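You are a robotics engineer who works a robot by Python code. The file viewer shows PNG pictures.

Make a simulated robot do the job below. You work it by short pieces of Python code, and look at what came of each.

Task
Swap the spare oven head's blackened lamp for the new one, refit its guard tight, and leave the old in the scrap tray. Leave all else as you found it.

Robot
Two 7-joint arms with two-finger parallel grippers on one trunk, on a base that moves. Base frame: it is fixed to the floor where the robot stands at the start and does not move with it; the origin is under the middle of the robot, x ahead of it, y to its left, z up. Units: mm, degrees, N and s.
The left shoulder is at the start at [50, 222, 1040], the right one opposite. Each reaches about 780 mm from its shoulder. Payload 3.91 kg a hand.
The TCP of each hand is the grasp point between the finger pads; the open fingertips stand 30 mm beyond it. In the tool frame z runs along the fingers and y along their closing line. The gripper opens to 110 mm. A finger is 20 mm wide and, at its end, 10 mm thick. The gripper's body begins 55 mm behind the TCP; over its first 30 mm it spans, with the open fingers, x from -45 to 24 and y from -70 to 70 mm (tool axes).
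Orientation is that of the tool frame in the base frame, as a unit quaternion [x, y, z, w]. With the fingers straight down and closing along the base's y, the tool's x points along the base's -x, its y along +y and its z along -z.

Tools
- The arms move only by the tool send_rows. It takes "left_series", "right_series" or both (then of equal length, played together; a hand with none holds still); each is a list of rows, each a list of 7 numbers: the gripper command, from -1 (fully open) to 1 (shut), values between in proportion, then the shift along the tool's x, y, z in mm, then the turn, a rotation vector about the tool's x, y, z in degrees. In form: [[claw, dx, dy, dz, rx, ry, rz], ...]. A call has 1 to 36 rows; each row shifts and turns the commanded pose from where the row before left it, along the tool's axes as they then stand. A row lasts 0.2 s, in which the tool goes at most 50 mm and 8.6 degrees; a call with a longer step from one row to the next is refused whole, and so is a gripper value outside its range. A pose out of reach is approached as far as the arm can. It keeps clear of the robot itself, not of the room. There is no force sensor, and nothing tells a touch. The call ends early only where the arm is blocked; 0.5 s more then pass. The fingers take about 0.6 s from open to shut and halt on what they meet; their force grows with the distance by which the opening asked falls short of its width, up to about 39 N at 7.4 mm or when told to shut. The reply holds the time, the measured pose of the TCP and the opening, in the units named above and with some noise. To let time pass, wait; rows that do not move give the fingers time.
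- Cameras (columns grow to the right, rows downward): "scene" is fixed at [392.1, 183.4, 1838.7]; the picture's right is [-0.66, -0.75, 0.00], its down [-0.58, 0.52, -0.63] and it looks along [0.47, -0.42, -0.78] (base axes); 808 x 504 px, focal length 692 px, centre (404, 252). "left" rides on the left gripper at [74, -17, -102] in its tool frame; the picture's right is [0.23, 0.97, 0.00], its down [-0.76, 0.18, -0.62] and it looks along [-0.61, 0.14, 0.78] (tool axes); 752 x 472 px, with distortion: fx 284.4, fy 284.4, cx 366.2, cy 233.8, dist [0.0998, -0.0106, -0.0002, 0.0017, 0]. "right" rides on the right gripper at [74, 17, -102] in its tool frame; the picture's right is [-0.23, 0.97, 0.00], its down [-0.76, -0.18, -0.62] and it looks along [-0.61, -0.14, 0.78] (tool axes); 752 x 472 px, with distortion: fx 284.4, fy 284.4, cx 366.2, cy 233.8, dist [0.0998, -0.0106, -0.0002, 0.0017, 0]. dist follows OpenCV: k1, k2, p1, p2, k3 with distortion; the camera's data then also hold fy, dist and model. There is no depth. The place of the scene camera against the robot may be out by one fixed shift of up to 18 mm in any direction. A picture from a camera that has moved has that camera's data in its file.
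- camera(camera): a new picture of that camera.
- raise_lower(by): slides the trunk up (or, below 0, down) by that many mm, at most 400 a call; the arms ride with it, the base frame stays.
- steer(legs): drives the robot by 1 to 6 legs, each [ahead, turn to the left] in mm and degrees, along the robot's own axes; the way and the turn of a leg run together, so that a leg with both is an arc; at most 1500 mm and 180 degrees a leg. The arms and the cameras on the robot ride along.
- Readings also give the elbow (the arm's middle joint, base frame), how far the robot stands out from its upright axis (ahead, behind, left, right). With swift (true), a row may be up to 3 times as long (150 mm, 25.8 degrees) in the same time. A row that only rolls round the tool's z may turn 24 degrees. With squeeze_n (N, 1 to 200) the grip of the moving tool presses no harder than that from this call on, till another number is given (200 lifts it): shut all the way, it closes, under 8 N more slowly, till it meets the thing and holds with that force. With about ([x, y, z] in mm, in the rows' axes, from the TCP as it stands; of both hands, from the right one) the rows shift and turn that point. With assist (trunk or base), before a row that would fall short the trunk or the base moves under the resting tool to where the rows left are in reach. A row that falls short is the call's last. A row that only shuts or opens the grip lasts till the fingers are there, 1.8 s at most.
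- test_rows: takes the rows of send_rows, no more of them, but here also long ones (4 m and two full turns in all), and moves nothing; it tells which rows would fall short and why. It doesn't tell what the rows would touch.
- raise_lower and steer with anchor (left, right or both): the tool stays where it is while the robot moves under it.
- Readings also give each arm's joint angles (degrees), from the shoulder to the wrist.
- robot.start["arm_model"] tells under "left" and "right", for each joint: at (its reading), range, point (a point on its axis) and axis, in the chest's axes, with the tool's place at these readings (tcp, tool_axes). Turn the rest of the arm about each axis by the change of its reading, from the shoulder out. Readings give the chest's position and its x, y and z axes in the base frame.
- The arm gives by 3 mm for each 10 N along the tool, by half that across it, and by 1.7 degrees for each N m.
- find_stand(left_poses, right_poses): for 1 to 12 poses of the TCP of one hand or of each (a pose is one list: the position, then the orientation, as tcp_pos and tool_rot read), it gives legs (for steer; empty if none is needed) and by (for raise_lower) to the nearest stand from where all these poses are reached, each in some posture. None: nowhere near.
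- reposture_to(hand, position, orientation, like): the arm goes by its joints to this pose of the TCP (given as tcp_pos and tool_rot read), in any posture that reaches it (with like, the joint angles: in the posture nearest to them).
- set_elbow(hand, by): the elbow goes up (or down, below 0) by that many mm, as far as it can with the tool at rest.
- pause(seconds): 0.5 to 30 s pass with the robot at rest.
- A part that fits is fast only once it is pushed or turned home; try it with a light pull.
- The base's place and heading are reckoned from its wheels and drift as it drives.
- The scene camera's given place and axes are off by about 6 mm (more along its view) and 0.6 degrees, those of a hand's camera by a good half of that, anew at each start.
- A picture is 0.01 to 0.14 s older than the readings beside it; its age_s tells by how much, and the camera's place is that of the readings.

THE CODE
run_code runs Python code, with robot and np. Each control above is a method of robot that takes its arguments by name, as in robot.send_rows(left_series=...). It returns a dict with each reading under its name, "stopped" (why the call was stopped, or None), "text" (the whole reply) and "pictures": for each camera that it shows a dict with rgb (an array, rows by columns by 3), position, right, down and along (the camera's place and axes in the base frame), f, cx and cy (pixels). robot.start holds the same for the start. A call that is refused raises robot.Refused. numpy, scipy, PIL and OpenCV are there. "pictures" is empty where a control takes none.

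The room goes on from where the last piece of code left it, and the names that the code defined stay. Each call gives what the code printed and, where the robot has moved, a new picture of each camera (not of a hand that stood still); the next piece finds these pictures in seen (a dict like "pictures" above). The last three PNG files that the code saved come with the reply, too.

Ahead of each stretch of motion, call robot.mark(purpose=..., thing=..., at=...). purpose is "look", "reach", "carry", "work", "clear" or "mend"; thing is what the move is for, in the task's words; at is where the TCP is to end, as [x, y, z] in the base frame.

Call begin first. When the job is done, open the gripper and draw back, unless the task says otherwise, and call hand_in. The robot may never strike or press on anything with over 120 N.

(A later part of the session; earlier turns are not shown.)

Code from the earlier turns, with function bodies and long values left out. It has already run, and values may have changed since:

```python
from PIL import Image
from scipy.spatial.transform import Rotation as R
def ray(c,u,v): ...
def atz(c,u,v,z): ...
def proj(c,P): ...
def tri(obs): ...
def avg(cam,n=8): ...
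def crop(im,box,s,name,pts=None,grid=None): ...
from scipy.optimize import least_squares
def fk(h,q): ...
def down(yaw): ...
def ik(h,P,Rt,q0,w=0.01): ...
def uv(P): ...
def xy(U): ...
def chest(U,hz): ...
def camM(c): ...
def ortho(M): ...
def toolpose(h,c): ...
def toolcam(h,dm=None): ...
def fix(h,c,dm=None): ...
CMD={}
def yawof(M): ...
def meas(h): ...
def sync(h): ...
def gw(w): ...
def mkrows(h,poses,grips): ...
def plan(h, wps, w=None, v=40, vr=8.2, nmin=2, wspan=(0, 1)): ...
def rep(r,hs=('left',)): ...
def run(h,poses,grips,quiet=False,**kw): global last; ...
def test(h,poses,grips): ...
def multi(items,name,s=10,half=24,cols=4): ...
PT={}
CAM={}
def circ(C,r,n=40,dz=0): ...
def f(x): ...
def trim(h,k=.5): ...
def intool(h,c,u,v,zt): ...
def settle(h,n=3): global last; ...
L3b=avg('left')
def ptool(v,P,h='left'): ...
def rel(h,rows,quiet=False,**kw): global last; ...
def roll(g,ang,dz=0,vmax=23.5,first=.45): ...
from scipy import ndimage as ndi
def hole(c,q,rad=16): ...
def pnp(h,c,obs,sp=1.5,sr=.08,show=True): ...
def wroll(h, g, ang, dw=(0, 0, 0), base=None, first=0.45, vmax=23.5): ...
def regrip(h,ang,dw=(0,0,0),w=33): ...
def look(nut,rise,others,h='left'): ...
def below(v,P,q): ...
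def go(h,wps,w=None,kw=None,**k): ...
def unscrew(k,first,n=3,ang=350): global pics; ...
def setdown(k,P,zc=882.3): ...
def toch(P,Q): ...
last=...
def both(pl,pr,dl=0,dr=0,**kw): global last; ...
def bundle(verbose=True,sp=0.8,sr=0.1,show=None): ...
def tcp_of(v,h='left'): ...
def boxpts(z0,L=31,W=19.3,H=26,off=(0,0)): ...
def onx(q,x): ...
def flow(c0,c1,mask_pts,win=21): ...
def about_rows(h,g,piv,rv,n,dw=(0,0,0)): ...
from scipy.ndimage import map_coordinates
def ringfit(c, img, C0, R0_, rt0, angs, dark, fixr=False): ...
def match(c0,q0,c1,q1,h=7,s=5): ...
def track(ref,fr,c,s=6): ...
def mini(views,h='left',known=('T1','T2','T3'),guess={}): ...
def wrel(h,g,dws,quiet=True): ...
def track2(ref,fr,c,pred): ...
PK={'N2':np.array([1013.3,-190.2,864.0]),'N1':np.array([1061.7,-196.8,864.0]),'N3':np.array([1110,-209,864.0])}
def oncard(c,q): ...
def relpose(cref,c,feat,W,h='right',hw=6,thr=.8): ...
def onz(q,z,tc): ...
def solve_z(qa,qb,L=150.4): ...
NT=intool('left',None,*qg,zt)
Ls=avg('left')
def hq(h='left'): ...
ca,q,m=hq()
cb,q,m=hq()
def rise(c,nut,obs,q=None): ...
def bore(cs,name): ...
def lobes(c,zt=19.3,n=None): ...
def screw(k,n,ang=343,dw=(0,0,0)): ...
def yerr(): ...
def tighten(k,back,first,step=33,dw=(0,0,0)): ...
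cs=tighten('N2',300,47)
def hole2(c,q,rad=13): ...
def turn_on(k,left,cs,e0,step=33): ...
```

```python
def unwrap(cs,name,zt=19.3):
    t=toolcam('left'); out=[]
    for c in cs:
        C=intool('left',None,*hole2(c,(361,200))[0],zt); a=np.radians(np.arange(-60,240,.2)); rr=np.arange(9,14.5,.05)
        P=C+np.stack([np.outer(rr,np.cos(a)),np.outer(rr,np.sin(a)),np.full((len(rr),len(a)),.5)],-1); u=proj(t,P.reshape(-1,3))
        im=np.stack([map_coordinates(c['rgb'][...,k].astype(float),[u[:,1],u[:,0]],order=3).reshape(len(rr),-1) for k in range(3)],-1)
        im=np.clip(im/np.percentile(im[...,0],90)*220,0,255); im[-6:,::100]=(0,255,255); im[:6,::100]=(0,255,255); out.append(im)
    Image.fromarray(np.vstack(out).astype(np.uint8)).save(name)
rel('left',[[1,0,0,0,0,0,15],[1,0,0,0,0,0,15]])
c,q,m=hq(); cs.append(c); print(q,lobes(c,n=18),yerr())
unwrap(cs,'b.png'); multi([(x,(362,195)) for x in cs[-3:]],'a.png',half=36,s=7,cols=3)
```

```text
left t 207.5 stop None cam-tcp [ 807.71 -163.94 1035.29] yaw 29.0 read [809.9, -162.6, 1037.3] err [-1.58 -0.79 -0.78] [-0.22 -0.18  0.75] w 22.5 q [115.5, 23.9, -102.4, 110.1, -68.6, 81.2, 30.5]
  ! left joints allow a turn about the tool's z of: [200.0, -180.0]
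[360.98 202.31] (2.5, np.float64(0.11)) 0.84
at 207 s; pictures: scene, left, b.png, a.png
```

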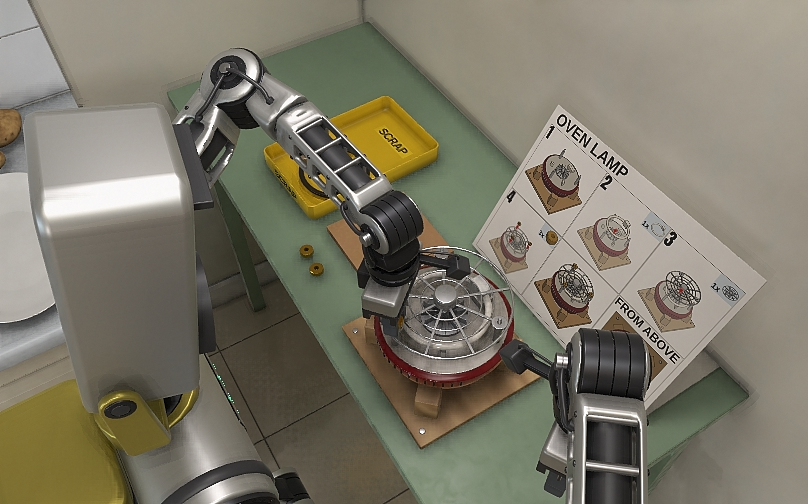

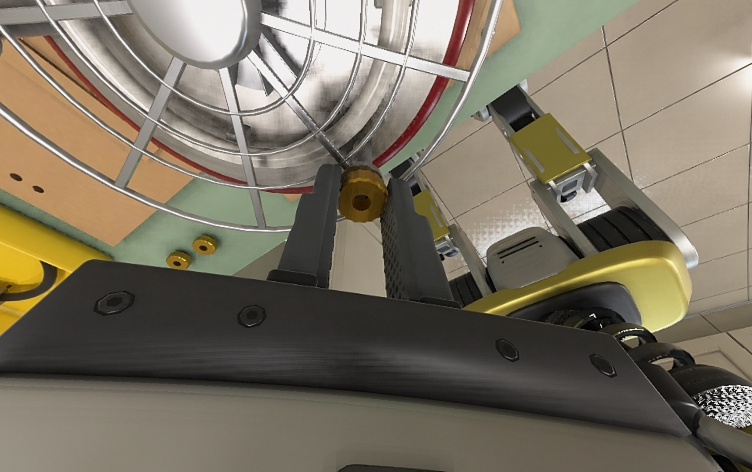

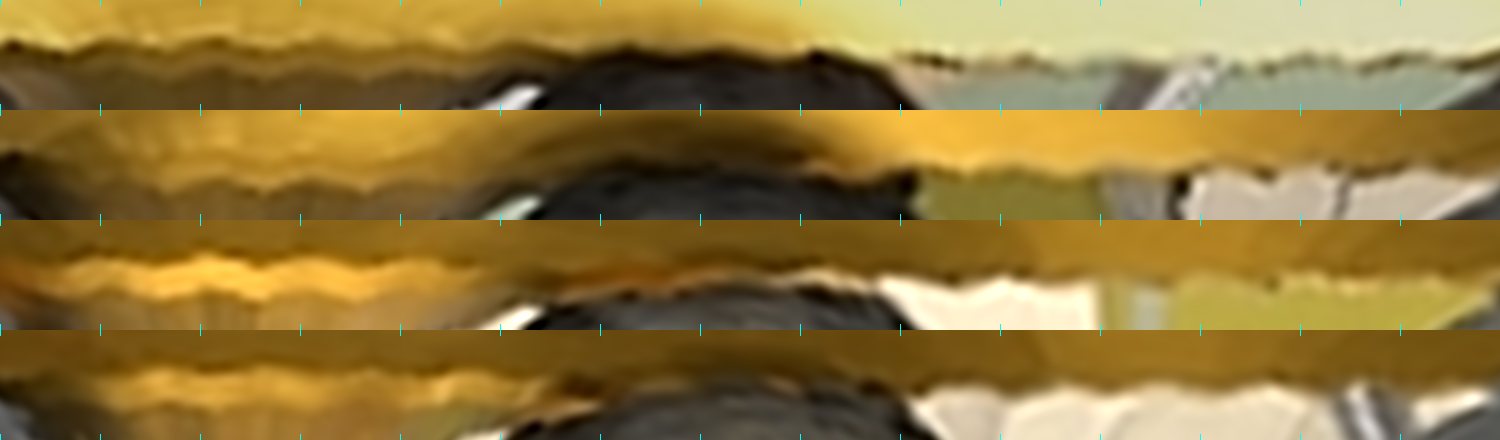

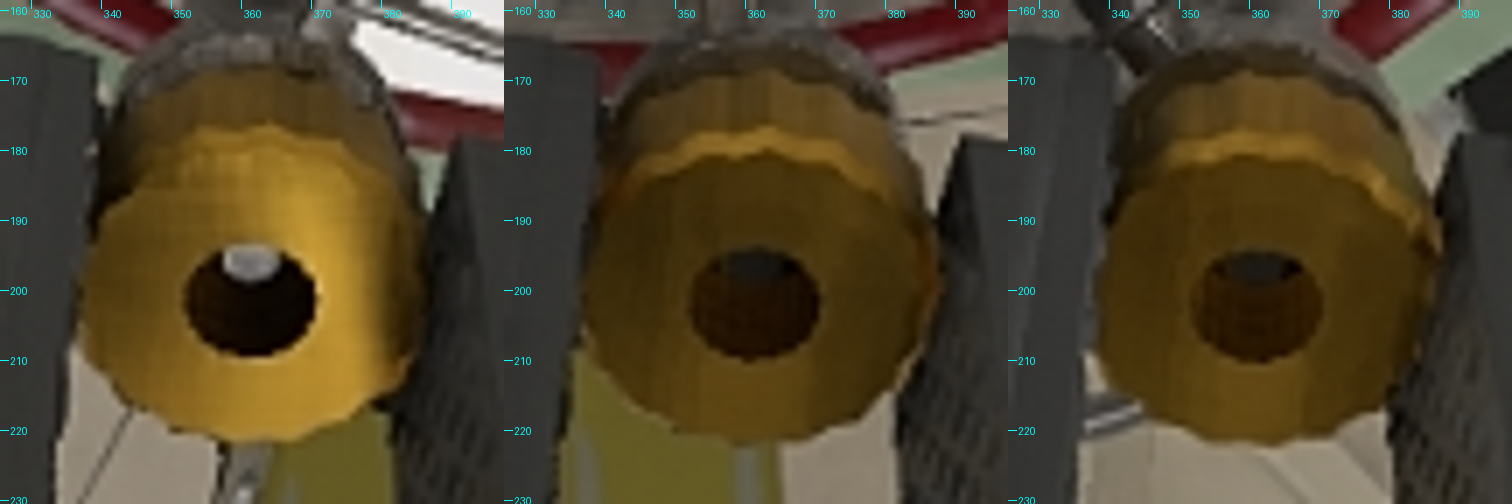

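```python
rel('left',[[1,0,0,0,0,0,13],[1,0,0,0,0,0,13]])
c,q,m=hq(); cs.append(c); print(q,lobes(c,n=18),yerr())
unwrap(cs[-3:],'b.png'); multi([(x,(362,195)) for x in cs[-3:]],'a.png',half=36,s=7,cols=3); bore([L3b,cs[-2],cs[-1]],'c.png')
```

```text
left t 208.3 stop None cam-tcp [ 807.35 -163.48 1036.89] yaw 3.0 read [809.8, -162.8, 1036.4] err [-1.94 -0.33  0.81] [0.03 0.25 0.76] w 23.3 q [112.5, 24.6, -99.1, 110.1, -70.5, 83.7, 5.4]
  ! left joints allow a turn about the tool's z of: [180.0, -200.0]
[361.05 202.99] (-9.4, np.float64(0.13)) 0.8
at 208 s; pictures: scene, left, b.png, a.png, c.png
```

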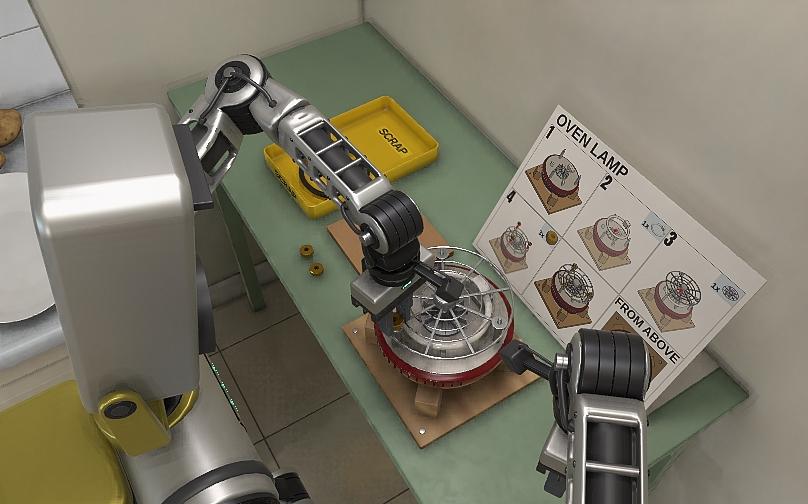

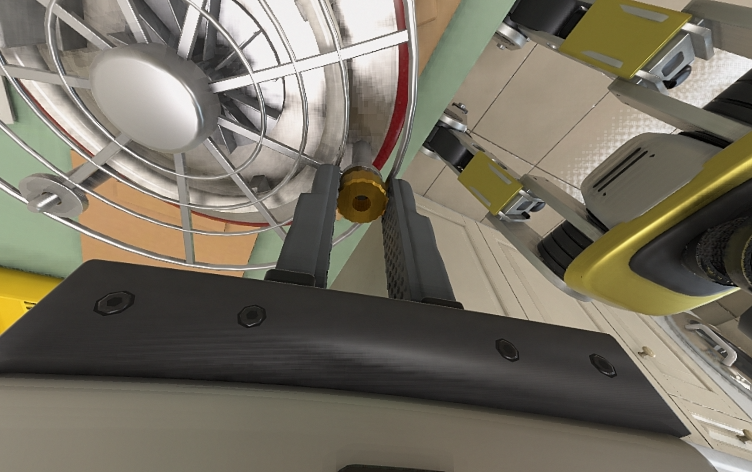

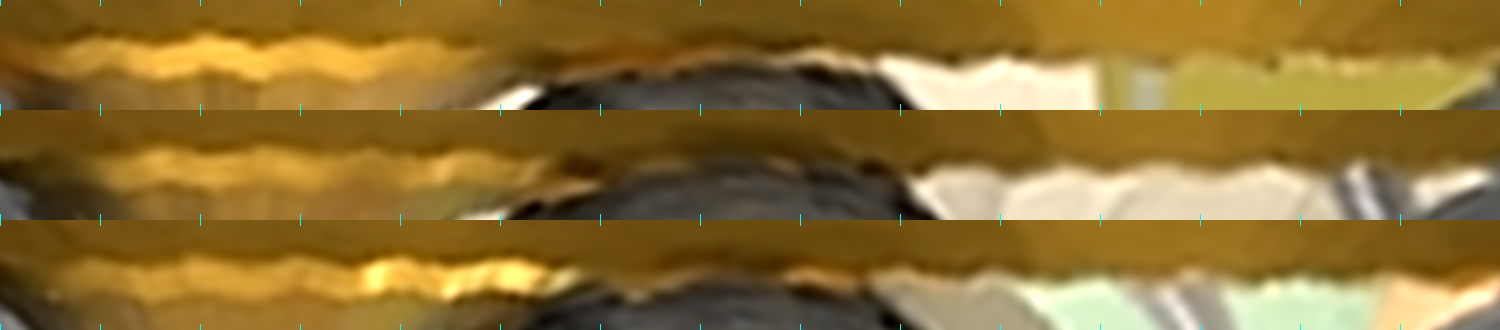

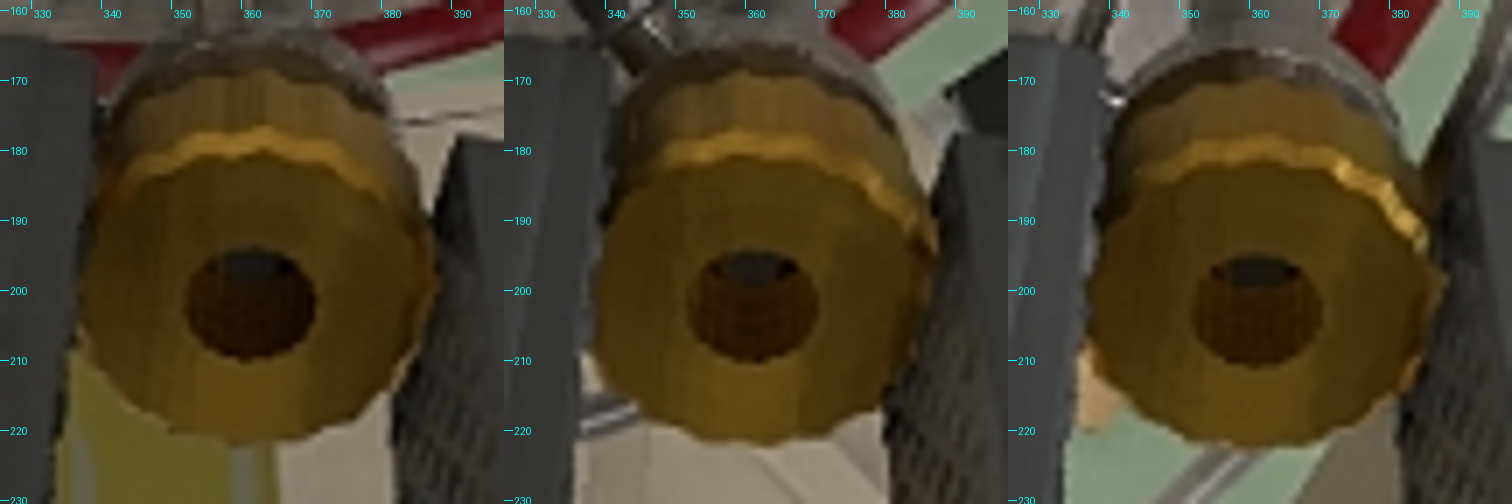

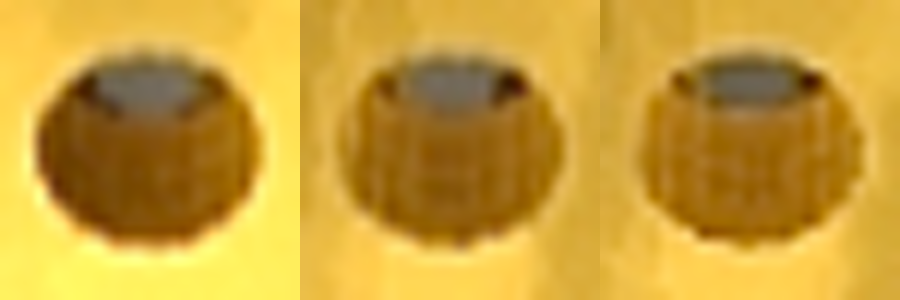

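```python
rel('left',[[1,0,0,0,0,0,13],[1,0,0,0,0,0,13]])
c,q,m=hq(); cs.append(c); print(q,lobes(c,n=18),yerr())
unwrap(cs[-4:],'b.png'); multi([(x,(362,195)) for x in cs[-3:]],'a.png',half=36,s=7,cols=3)
```

```text
left t 209.1 stop None cam-tcp [ 807.59 -163.58 1035.62] yaw -23.9 read [809.7, -162.3, 1036.1] err [-1.71 -0.43 -0.46] [-0.05  0.15 -0.11] w 22.8 q [110.6, 24.8, -97.1, 110.1, -71.8, 85.3, -20.8]
  ! left joints allow a turn about the tool's z of: [150.0, -230.0]
[360.91 203.68] (3.8, np.float64(0.11)) -0.14
at 209 s; pictures: scene, left, b.png, a.png
```

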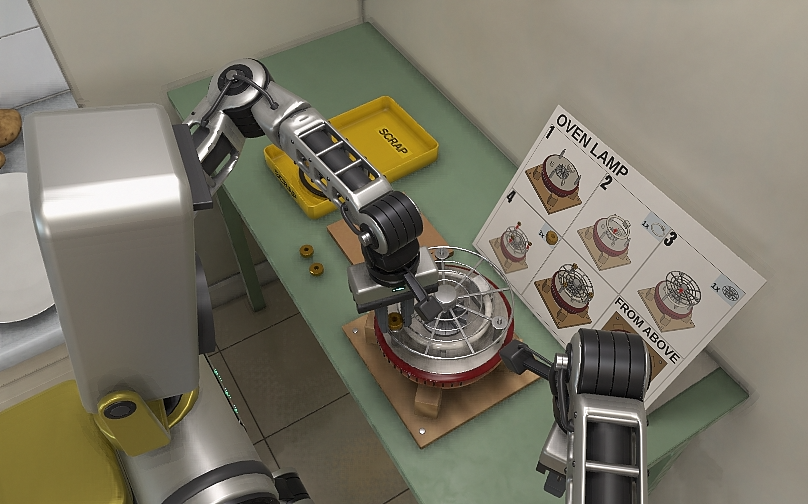

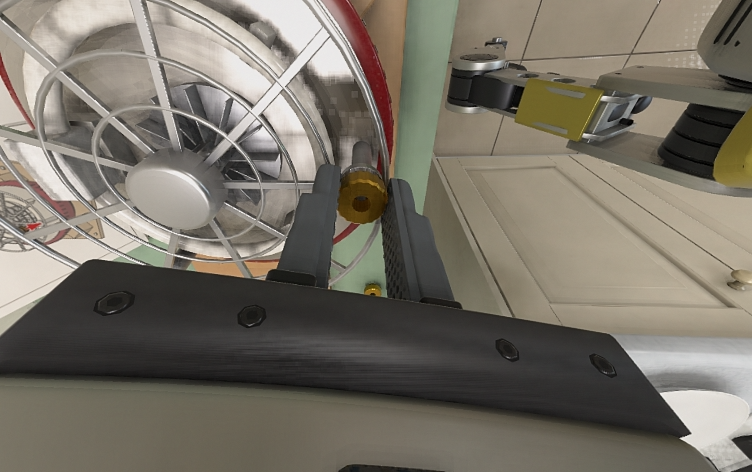

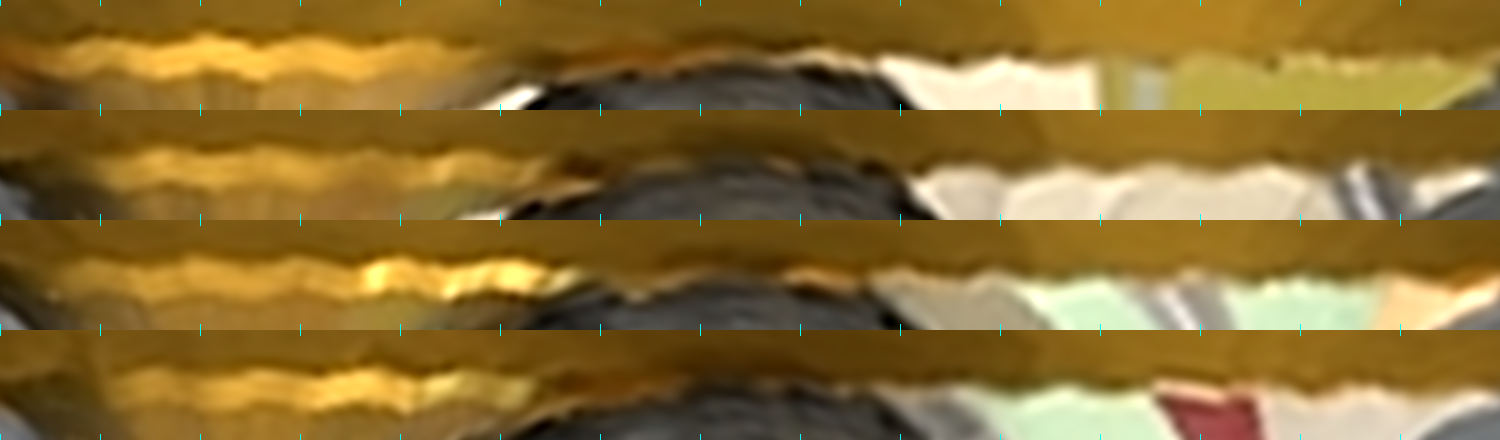

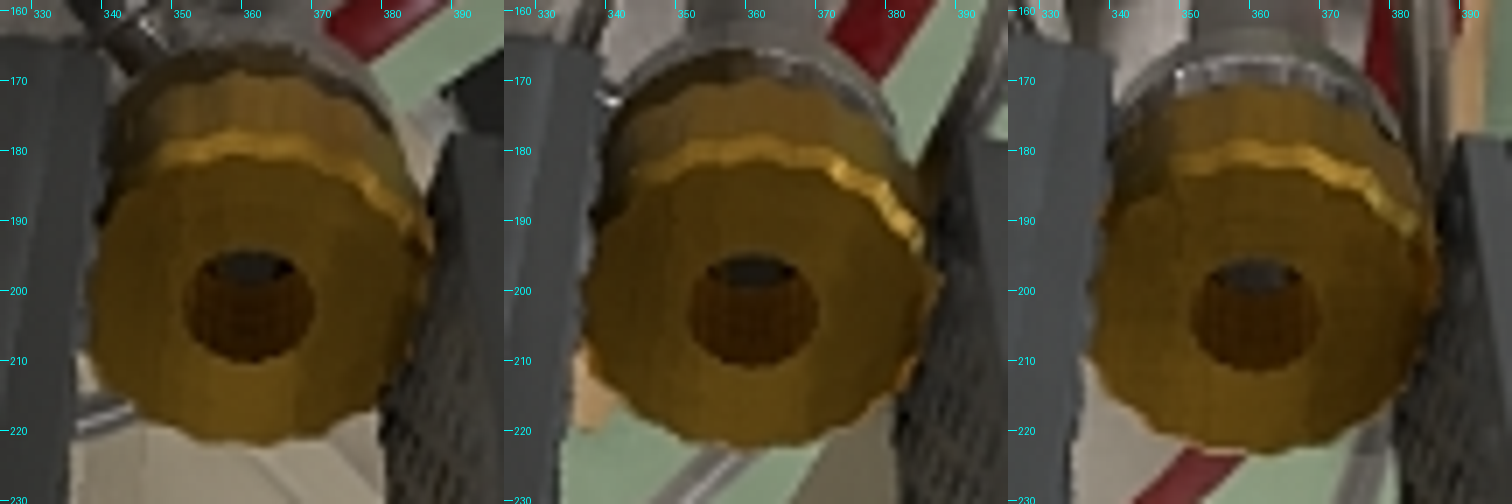

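```python
robot.mark(purpose="clear",thing="near thumb nut",at=[809,-163,1070])
rel('left',[[gw(35),0,0,0,0,0,0]],quiet=True)
def to_park(k,yaw,via):
    trim('left',.7); p=CMD['left'][0]; y=yawof(CMD['left'][1]); dy=(yaw-y)%360; P=PK[k]
    robot.mark(purpose="reach",thing="next thumb nut on the table",at=[round(P[0]),round(P[1]),884])
    go('left',[((p[0],p[1],1062),0)]+[(v,dy*f) for v,f in via]+[((P[0]-8,P[1],1000),dy*.85),((P[0],P[1],950),dy*.98),((P[0],P[1],915),dy)],w=35,v=42)
    c=avg('left'); cf=fix('left',c); q,ax=hole2(c,proj(cf,P),11); print(q,proj(cf,P),atz(cf,*q,864.3))
    crop(c,(290,110,450,250),6,'a.png',grid=10,pts=np.r_[proj(cf,circ(P,12)),[q]])
    return c,q
Lp,qp=to_park('N1',80,[((860,-165,1078),.15),((990,-188,1055),.6)])
```

```text
left t 213.1 stop None cam-tcp [1061.23 -195.5   913.88] yaw 80.4 read [1061.6, -195.3, 914.3] err [-0.47  1.3  -1.12] [-0.16 -0.    0.44] w 34.5 q [105.0, 72.5, -116.2, 122.6, -92.6, 77.7, 49.3]
  ! left joints allow a turn about the tool's z of: [220.0, -120.0]
[361.75 169.23] [360.47 168.89] [1061.   -196.79  864.3 ]
at 213 s; pictures: scene, left, a.png
```

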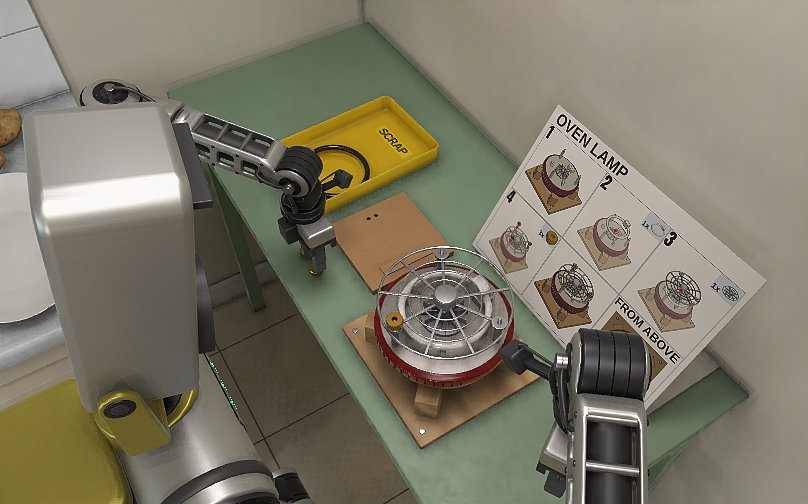

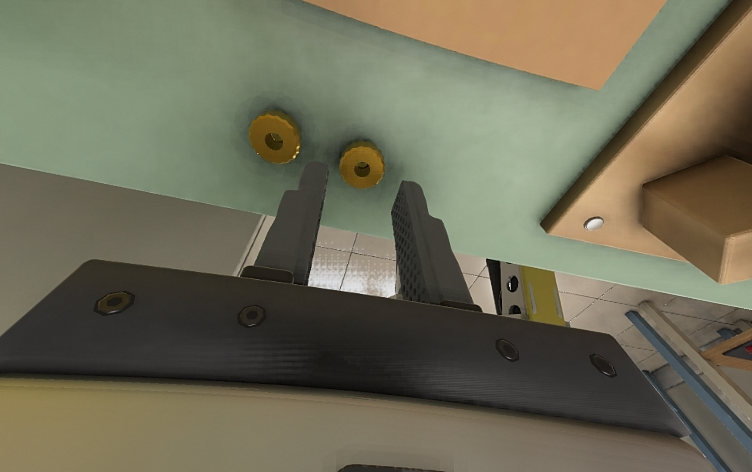

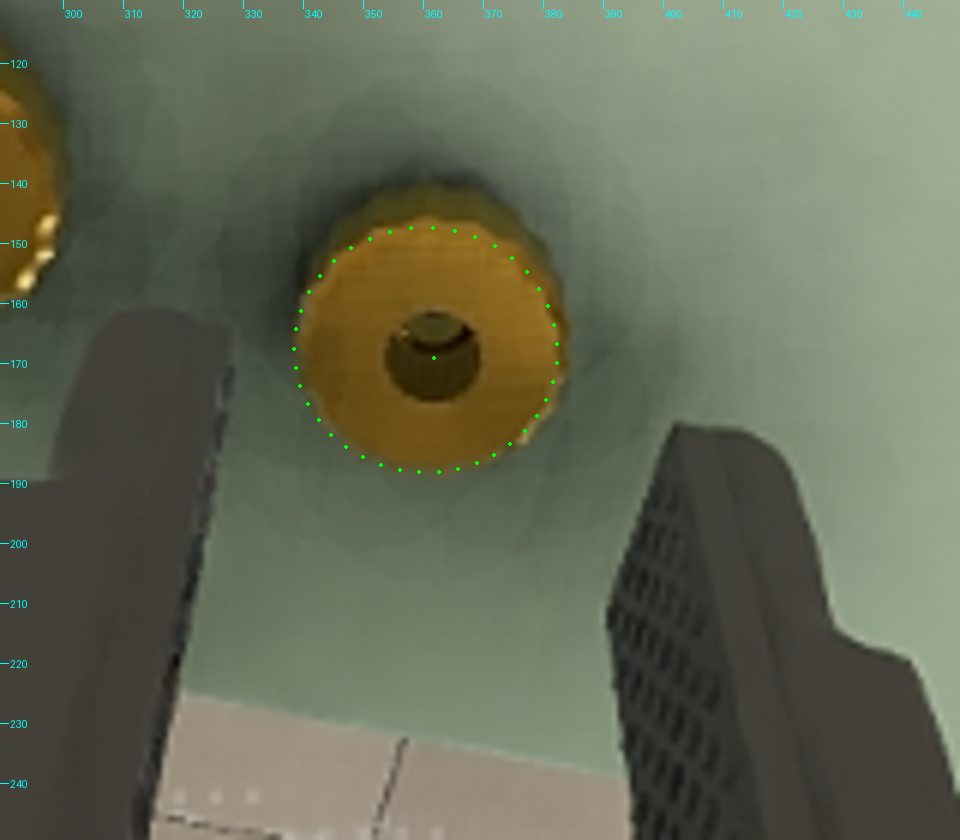

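```python
def pick(c,q):
    global NT
    m=(toolpose('left',c)[0]+np.array(last['left_tcp_pos']))/2
    d=intool('left',None,*q,m[2]-864.3)-[0,0,19.5]; print(d)
    rel('left',[[gw(35),d[0]*.5,d[1]*.5,d[2]*.35,0,0,0],[gw(34),d[0]*.5,d[1]*.5,d[2]*.4,0,0,0],[gw(34),0,0,d[2]*.25,0,0,0]],quiet=True)
    c,q,m=hq(); zt=np.clip(.5*(19.5+m[2]-864.3),18.5,20.7); e=intool('left',None,*q,zt); print(q,m,e)
    assert np.abs(e[:2]).max()<3
    rel('left',[[gw(30),e[0],e[1],0,0,0,0],[1,0,0,0,0,0,0]],quiet=True)
    c,q,m=hq(); NT=intool('left',None,*q,zt); print('held',q,NT,last['left_width']); assert 21<last['left_width']<25
def to_stud(k,yaw,via):
    global Ls
    T=PT[k]; trim('left',.7); p=CMD['left'][0]; dy=(yaw-yawof(CMD['left'][1]))%360
    go('left',[((p[0],p[1],930),0),((p[0]-10,p[1]-5,1040),dy*.25)]+[(v,dy*f) for v,f in via]+[((T[0],T[1],1074),dy)],v=42)
    Ls=avg('left'); c=fix('left',Ls)
    it=[(Ls,proj(c,T),proj(c,circ(T,2.15,10)))]
    for n in('T1','T2','T3','N1','N2','s1','s2','s3','s4'):
        u=proj(c,PT[n])
        if n!=k and (PT[n]-c['position'])@c['along']>20 and 5<u[0]<747 and 3<u[1]<300: print(n,u); it.append((Ls,u,proj(c,circ(PT[n],2.15 if n[0]=='T' else 4.7,10))))
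    print(k,proj(c,T)); multi(it,'a.png',half=16,s=12,cols=4)
pick(Lp,qp)
robot.mark(purpose="carry",thing="second thumb nut to the far stud",at=[859,-305,1040])
to_stud('T1',203,[((960,-255,1086),.65)])
```

```text
[ 1.08  0.07 30.29]
[358.55 198.66] [1061.4  -195.78  885.07] [ 0.52 -1.28 20.13]
held [361.45 199.45] [ 0.41  0.15 20.13] 23.5
left t 218.9 stop None cam-tcp [ 859.87 -304.31 1073.73] yaw -157.0 read [860.1, -305.6, 1076.0] err [ 0.74  0.74 -0.27] [-0.11 -0.05 -0.04] w 23.5 q [118.4, 24.6, -111.4, 80.9, -63.4, 86.0, 173.0]
  ! left joints allow a turn about the tool's z of: [350.0, 0.0]
T2 [34.68 62.74]
T3 [224.97 280.54]
N1 [361.32 167.22]
N2 [18.79 65.59]
s1 [296.96 229.65]
s2 [117.83 104.53]
s4 [422.49 119.93]
T1 [361.37 161.44]
at 219 s; pictures: scene, left, a.png
```

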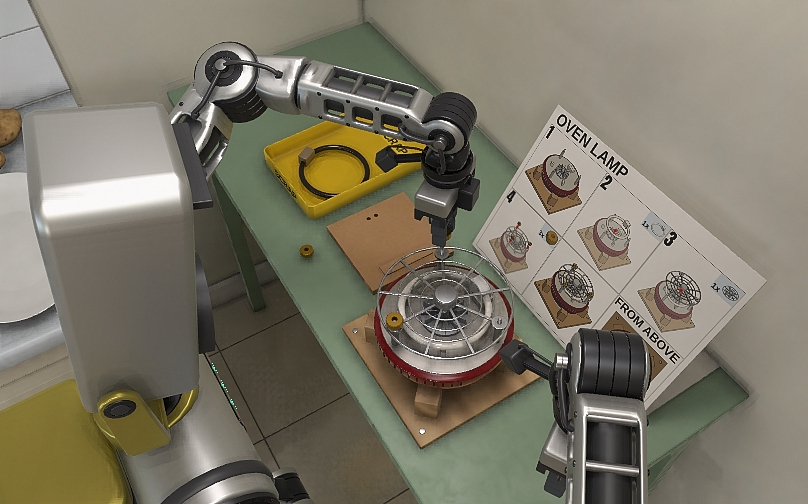

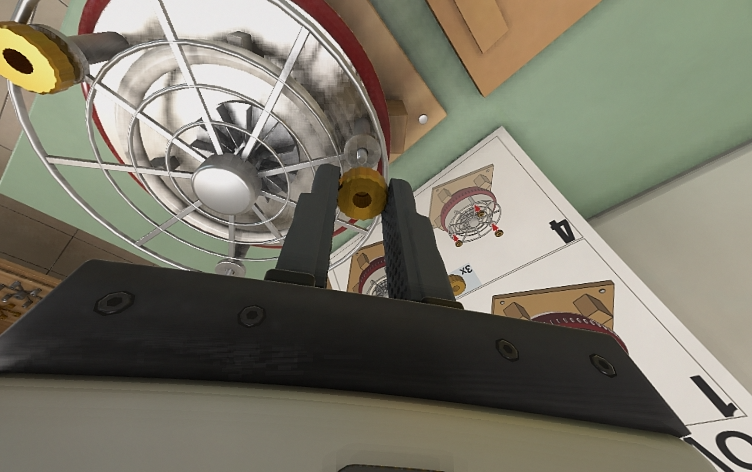

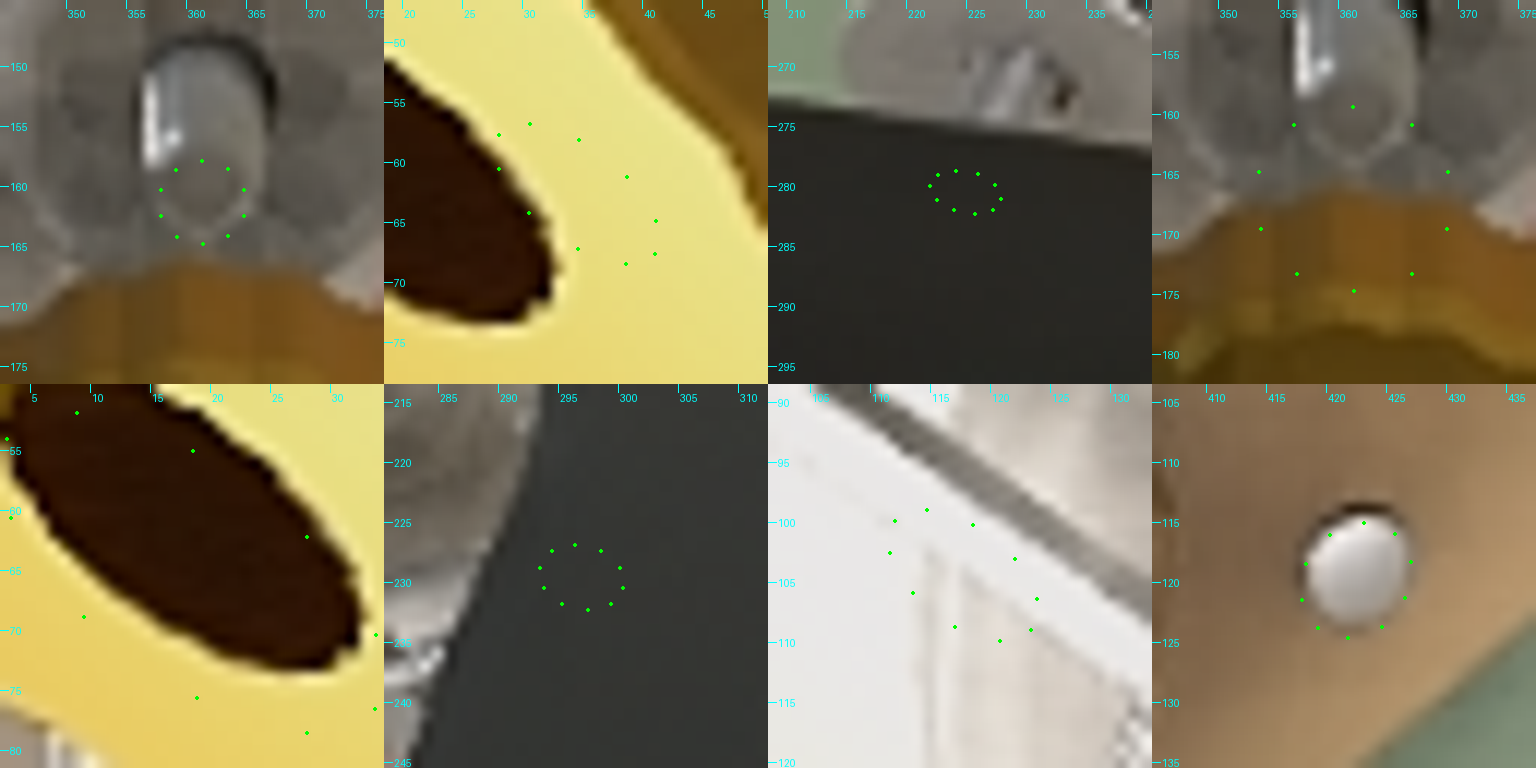

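```python
def over_stud(k,obs):
    T=PT[k]; p,cc=pnp('left',Ls,obs,sp=1.0); CAM['tmp']=cc; CMD['left']=tcp_of('tmp'); print('tip in tool',ptool('tmp',T))
    o=CMD['left'][1].apply([NT[0]*.7,NT[1]*.5,0]); zh=1027+NT[2]
    go('left',[((T[0]-o[0],T[1]-o[1],zh+10),-3),((T[0]-o[0],T[1]-o[1],zh),-4)],v=10)
    c=avg('left')
    crop(c,(310,120,420,230),9,'a.png',grid=5,pts=proj(toolcam('left'),circ([NT[0]*.7,NT[1]*.5,zh-1001.3],11.5)))
    return c
Lt=over_stud('T1',[(PT['T1'],(361.3,160.1)),(PT['s4'],(422.6,118.8)),(PT['N2'],(17.8,61))])
```

```text
pnp tcp [ 859.05 -304.92 1074.18] d [-0.82 -0.61  0.45  0.04  0.03  0.14] res [ 0.14 -0.64  0.06  0.12 -0.14  0.46]
tip in tool [ 0.03  0.08 64.36]
left t 220.1 stop None cam-tcp [ 858.65 -305.56 1046.68] yaw -161.0 read [857.7, -306.2, 1047.9] err [-0.19 -0.47 -0.45] [-0.07 -0.06 -0.12] w 23.5 q [116.8, 24.6, -113.5, 82.4, -64.3, 82.6, 169.7]
  ! left joints allow a turn about the tool's z of: [340.0, -20.0]
at 220 s; pictures: scene, left, a.png
```

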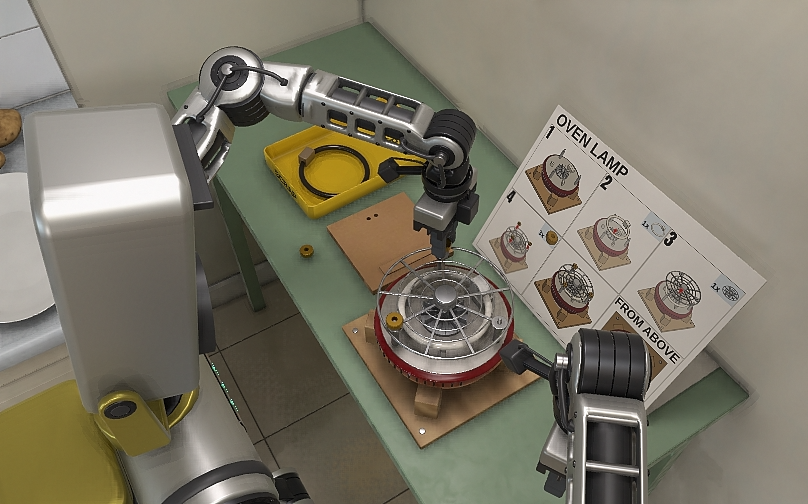

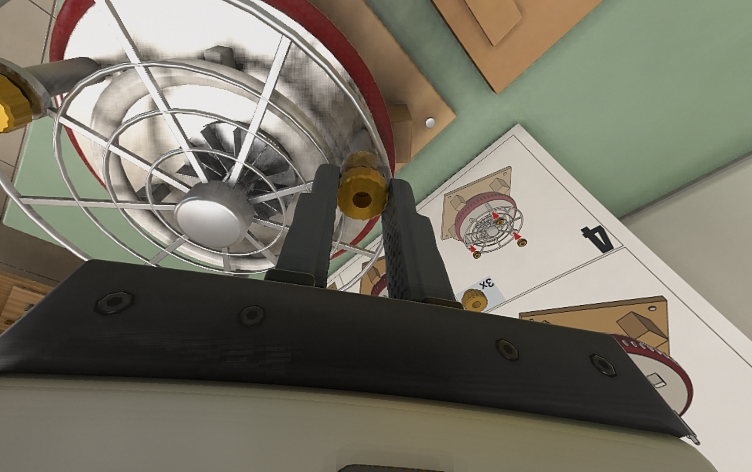

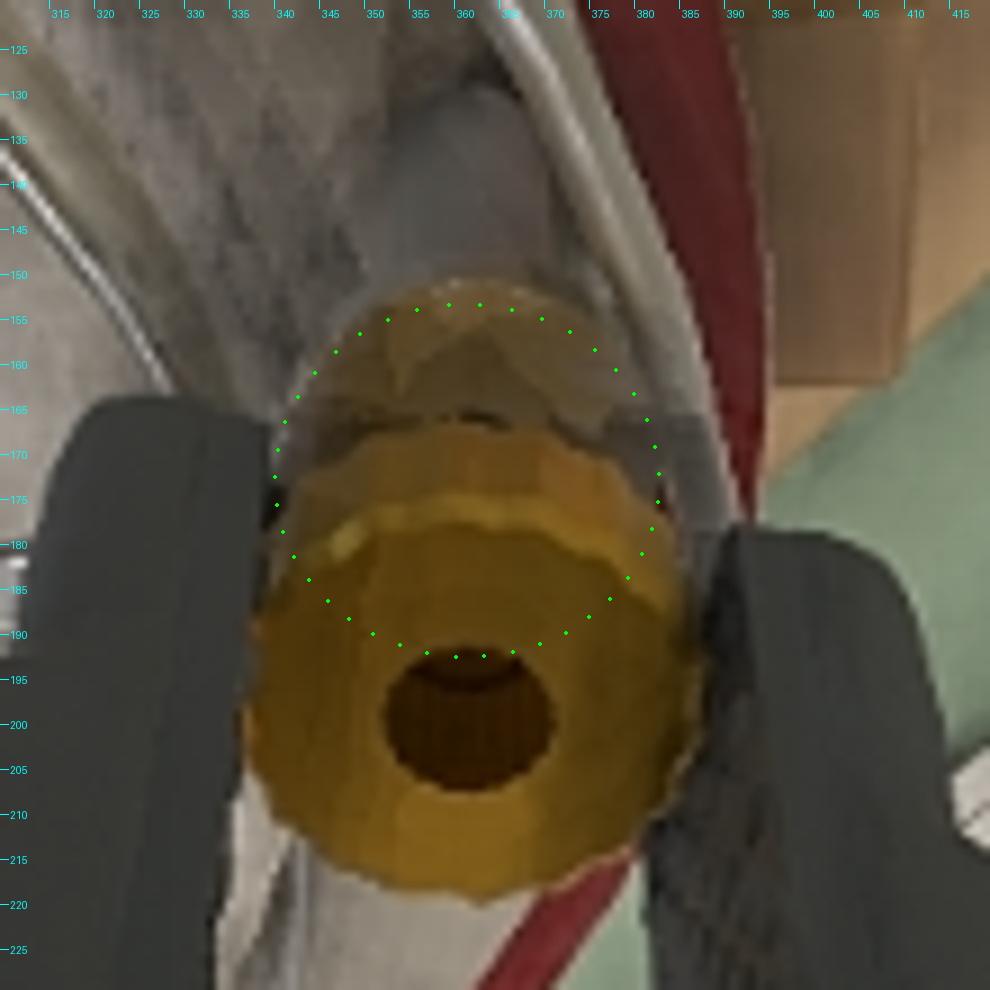

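```python
robot.mark(purpose="work",thing="far thumb nut (screw down)",at=[859,-305,1037])
rel('left',[[1,.7,0,2,0,0,0],[1,0,0,4,0,0,0],[1,0,0,2.8,0,0,0]],quiet=True)
ca,q,m=hq(); print(q,m-PT['N1'])
rel('left',roll(1,340,1.0))
cb,q,m=hq(); print(q,m-PT['N1'])
multi([(ca,(362,192)),(cb,(362,192))],'a.png',half=45,s=7,cols=2); bore([L3b,ca,cb],'b.png')
```

```text
[361.55 199.36] [-0.61 -0.77 22.84]
left t 224.5 stop None cam-tcp [ 859.43 -304.78 1039.06] yaw -141.1 read [858.1, -306.2, 1040.0] err [-0.07  0.09  1.72] [-0.    0.07 -0.23] w 23.3 q [99.2, 28.0, -88.4, 83.2, -82.6, 96.6, -165.7]
  ! left joints allow a turn about the tool's z of: [0.0, -340.0]
[361.49 199.38] [-0.37 -0.46 22.17]
at 224 s; pictures: scene, left, a.png, b.png
```

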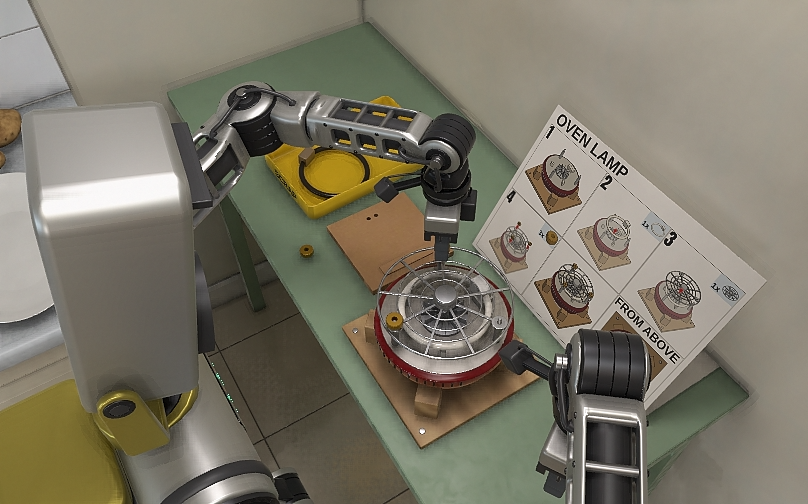

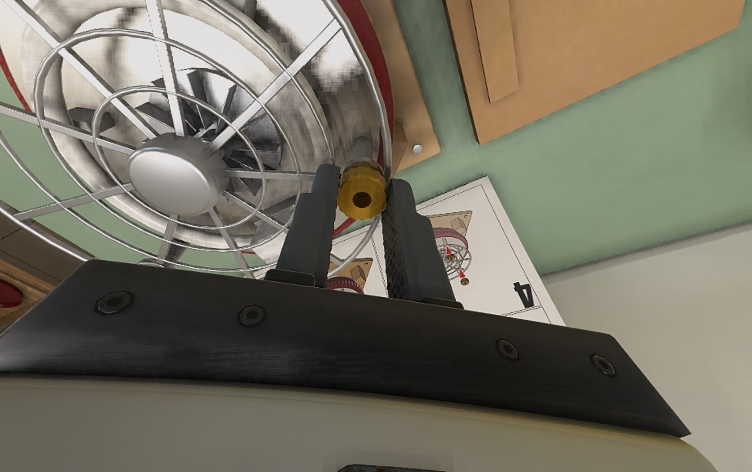

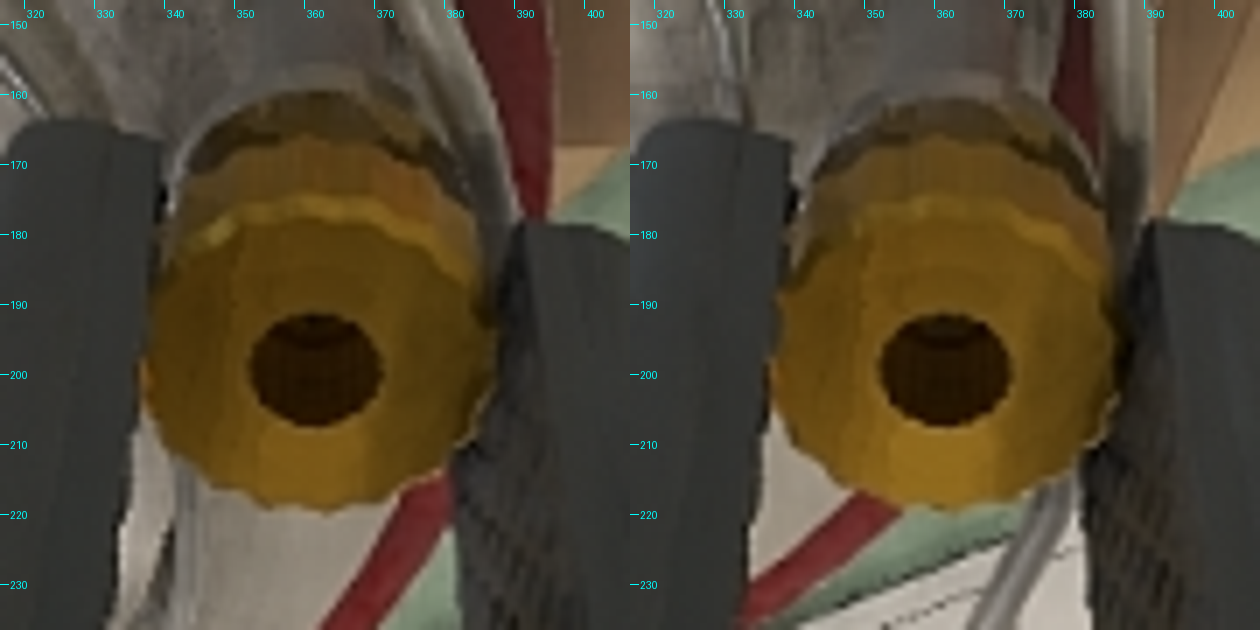

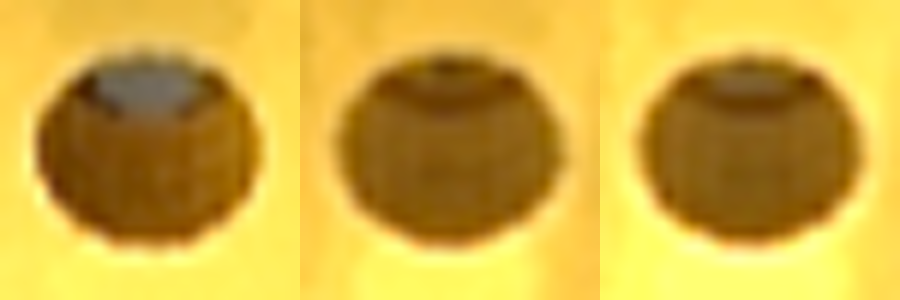

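```python
def lobes2(c,zt=19.5):
    # phase of the knurl from the chamfer on the camera's side and from the far outline
    t=toolcam('left'); C=intool('left',None,*hole2(c,(361,200))[0],zt); out=[]
    g=ndi.gaussian_filter(c['rgb'].astype(float),(.4,.4,0))
    a=np.radians(np.arange(128,233,1.)); rr=np.arange(10.6,13.2,.05)
    P=C+np.stack([np.outer(np.cos(a),rr),np.outer(np.sin(a),rr),np.full((len(a),len(rr)),1.0)],-1); u=proj(t,P.reshape(-1,3))
    v=np.stack([map_coordinates(g[...,k],[u[:,1],u[:,0]],order=1).reshape(len(a),-1) for k in range(3)],-1)
    lo=v[:,-4:].mean(1,keepdims=True); hi=v[:,:4].mean(1,keepdims=True); d=hi-lo
    r=np.clip(((v-lo)*d).sum(-1)/((d*d).sum(-1)+1e-6),0,1).sum(1)*.05; w=np.hanning(len(a))*np.clip(np.linalg.norm(d[:,0],axis=1)/60,0,1)**2
    r=r-np.polyval(np.polyfit(a,r,2,w=w+.01),a); z=(r*w*np.exp(-18j*a)).sum()/w.sum()*2
    return round(float(-np.degrees(np.angle(z))/18),1),round(float(abs(z)),2)
print([lobes2(c) for c in cs])
def finish(k,back,first,dw=(0,0,0)):
    rel('left',regrip('left',-back,dw),quiet=True)
    c,q,m=hq(); cs=[c]; ph=lobes2(c); print('grip',q,m-PT[k],last['left_width'],ph,yerr())
    rel('left',roll(1,first,.3),quiet=True); tot=first
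    c,q,m=hq(); cs.append(c); print(tot,q,last['left_width'],lobes2(c),yerr())
    return cs
cs1=screw('N1',2,ang=340,dw=(0,0,1.2))
cf=finish('N1',260,120)
bore([L3b]+cs1[1::2]+cf[-1:],'c.png'); unwrap(cs1[-1:]+cf,'b.png')
```

```text
[(-9.4, 0.2), (-7.4, 0.14), (-8.9, 0.21), (2.2, 0.21), (9.4, 0.2), (2.3, 0.2)]
grip [361.28 200.84] [ 0.18  0.08 21.08] 23.2 (3.9, np.float64(0.11)) (3.8, np.float64(0.09))
end  [361.25 200.82] [ 0.76 -0.27 20.26] 23.2 (2.9, np.float64(0.12)) (2.7, np.float64(0.11)) yaw err -0.1
grip [361.56 200.38] [-0.85 -0.63 19.42] 23.2 (4.2, np.float64(0.13)) (3.6, np.float64(0.11))
end  [361.24 201.44] [-0.23 -0.1  19.23] 22.3 (9.7, np.float64(0.09)) (8.7, np.float64(0.08)) yaw err 0.2
grip [361.3  202.43] [ 0.39 -0.42 18.61] 23.0 (9.8, 0.18) 0.25
120 [361.16 202.66] 22.5 (-0.8, 0.21) 0.26
at 247 s; pictures: scene, left, c.png, b.png
```

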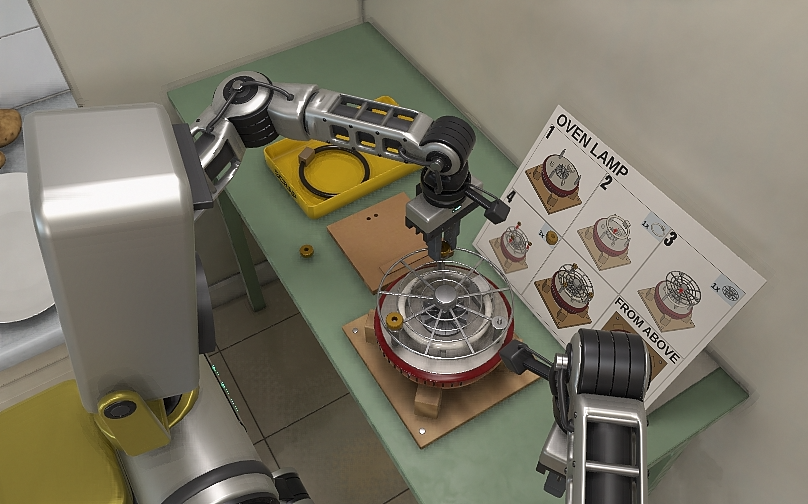

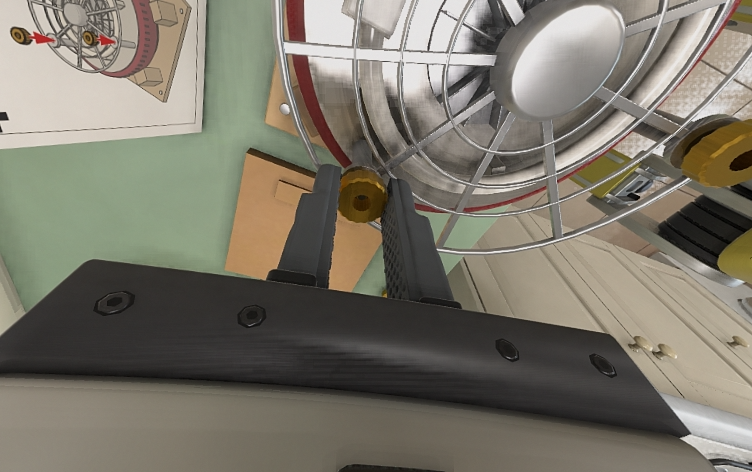

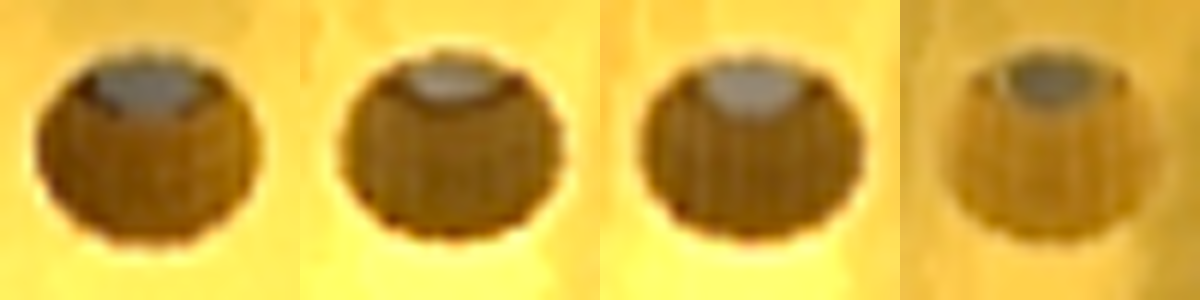

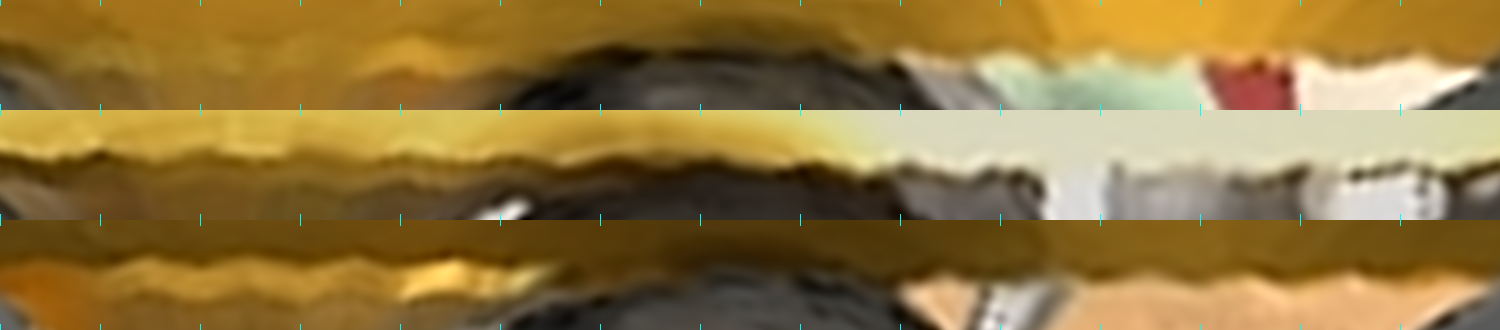

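```python
def probe(cf,a=15):
    y0=yawof(meas('left')[1]); ph0=lobes2(cf[-1])[0]
    rel('left',[[1,0,0,0,0,0,a]],quiet=True)
    c,q,m=hq(); cf.append(c); ph=lobes2(c); turned=(y0-yawof(meas('left')[1])+180)%360-180
    slip=(ph0-ph[0]+2.5)%20-2.5; print('turned %.1f slip %.1f'%(turned,slip),ph,q,last['left_width'],'twist',yerr())
    return turned-slip
probe(cf); unwrap(cf[-2:],'b.png'); multi([(x,(362,195)) for x in cf[-2:]],'a.png',half=36,s=7,cols=3)
```

```text
turned 14.1 slip 6.3 (-7.1, 0.18) [361.35 202.24] 22.6 twist 1.28
at 247 s; pictures: scene, left, b.png, a.png
```

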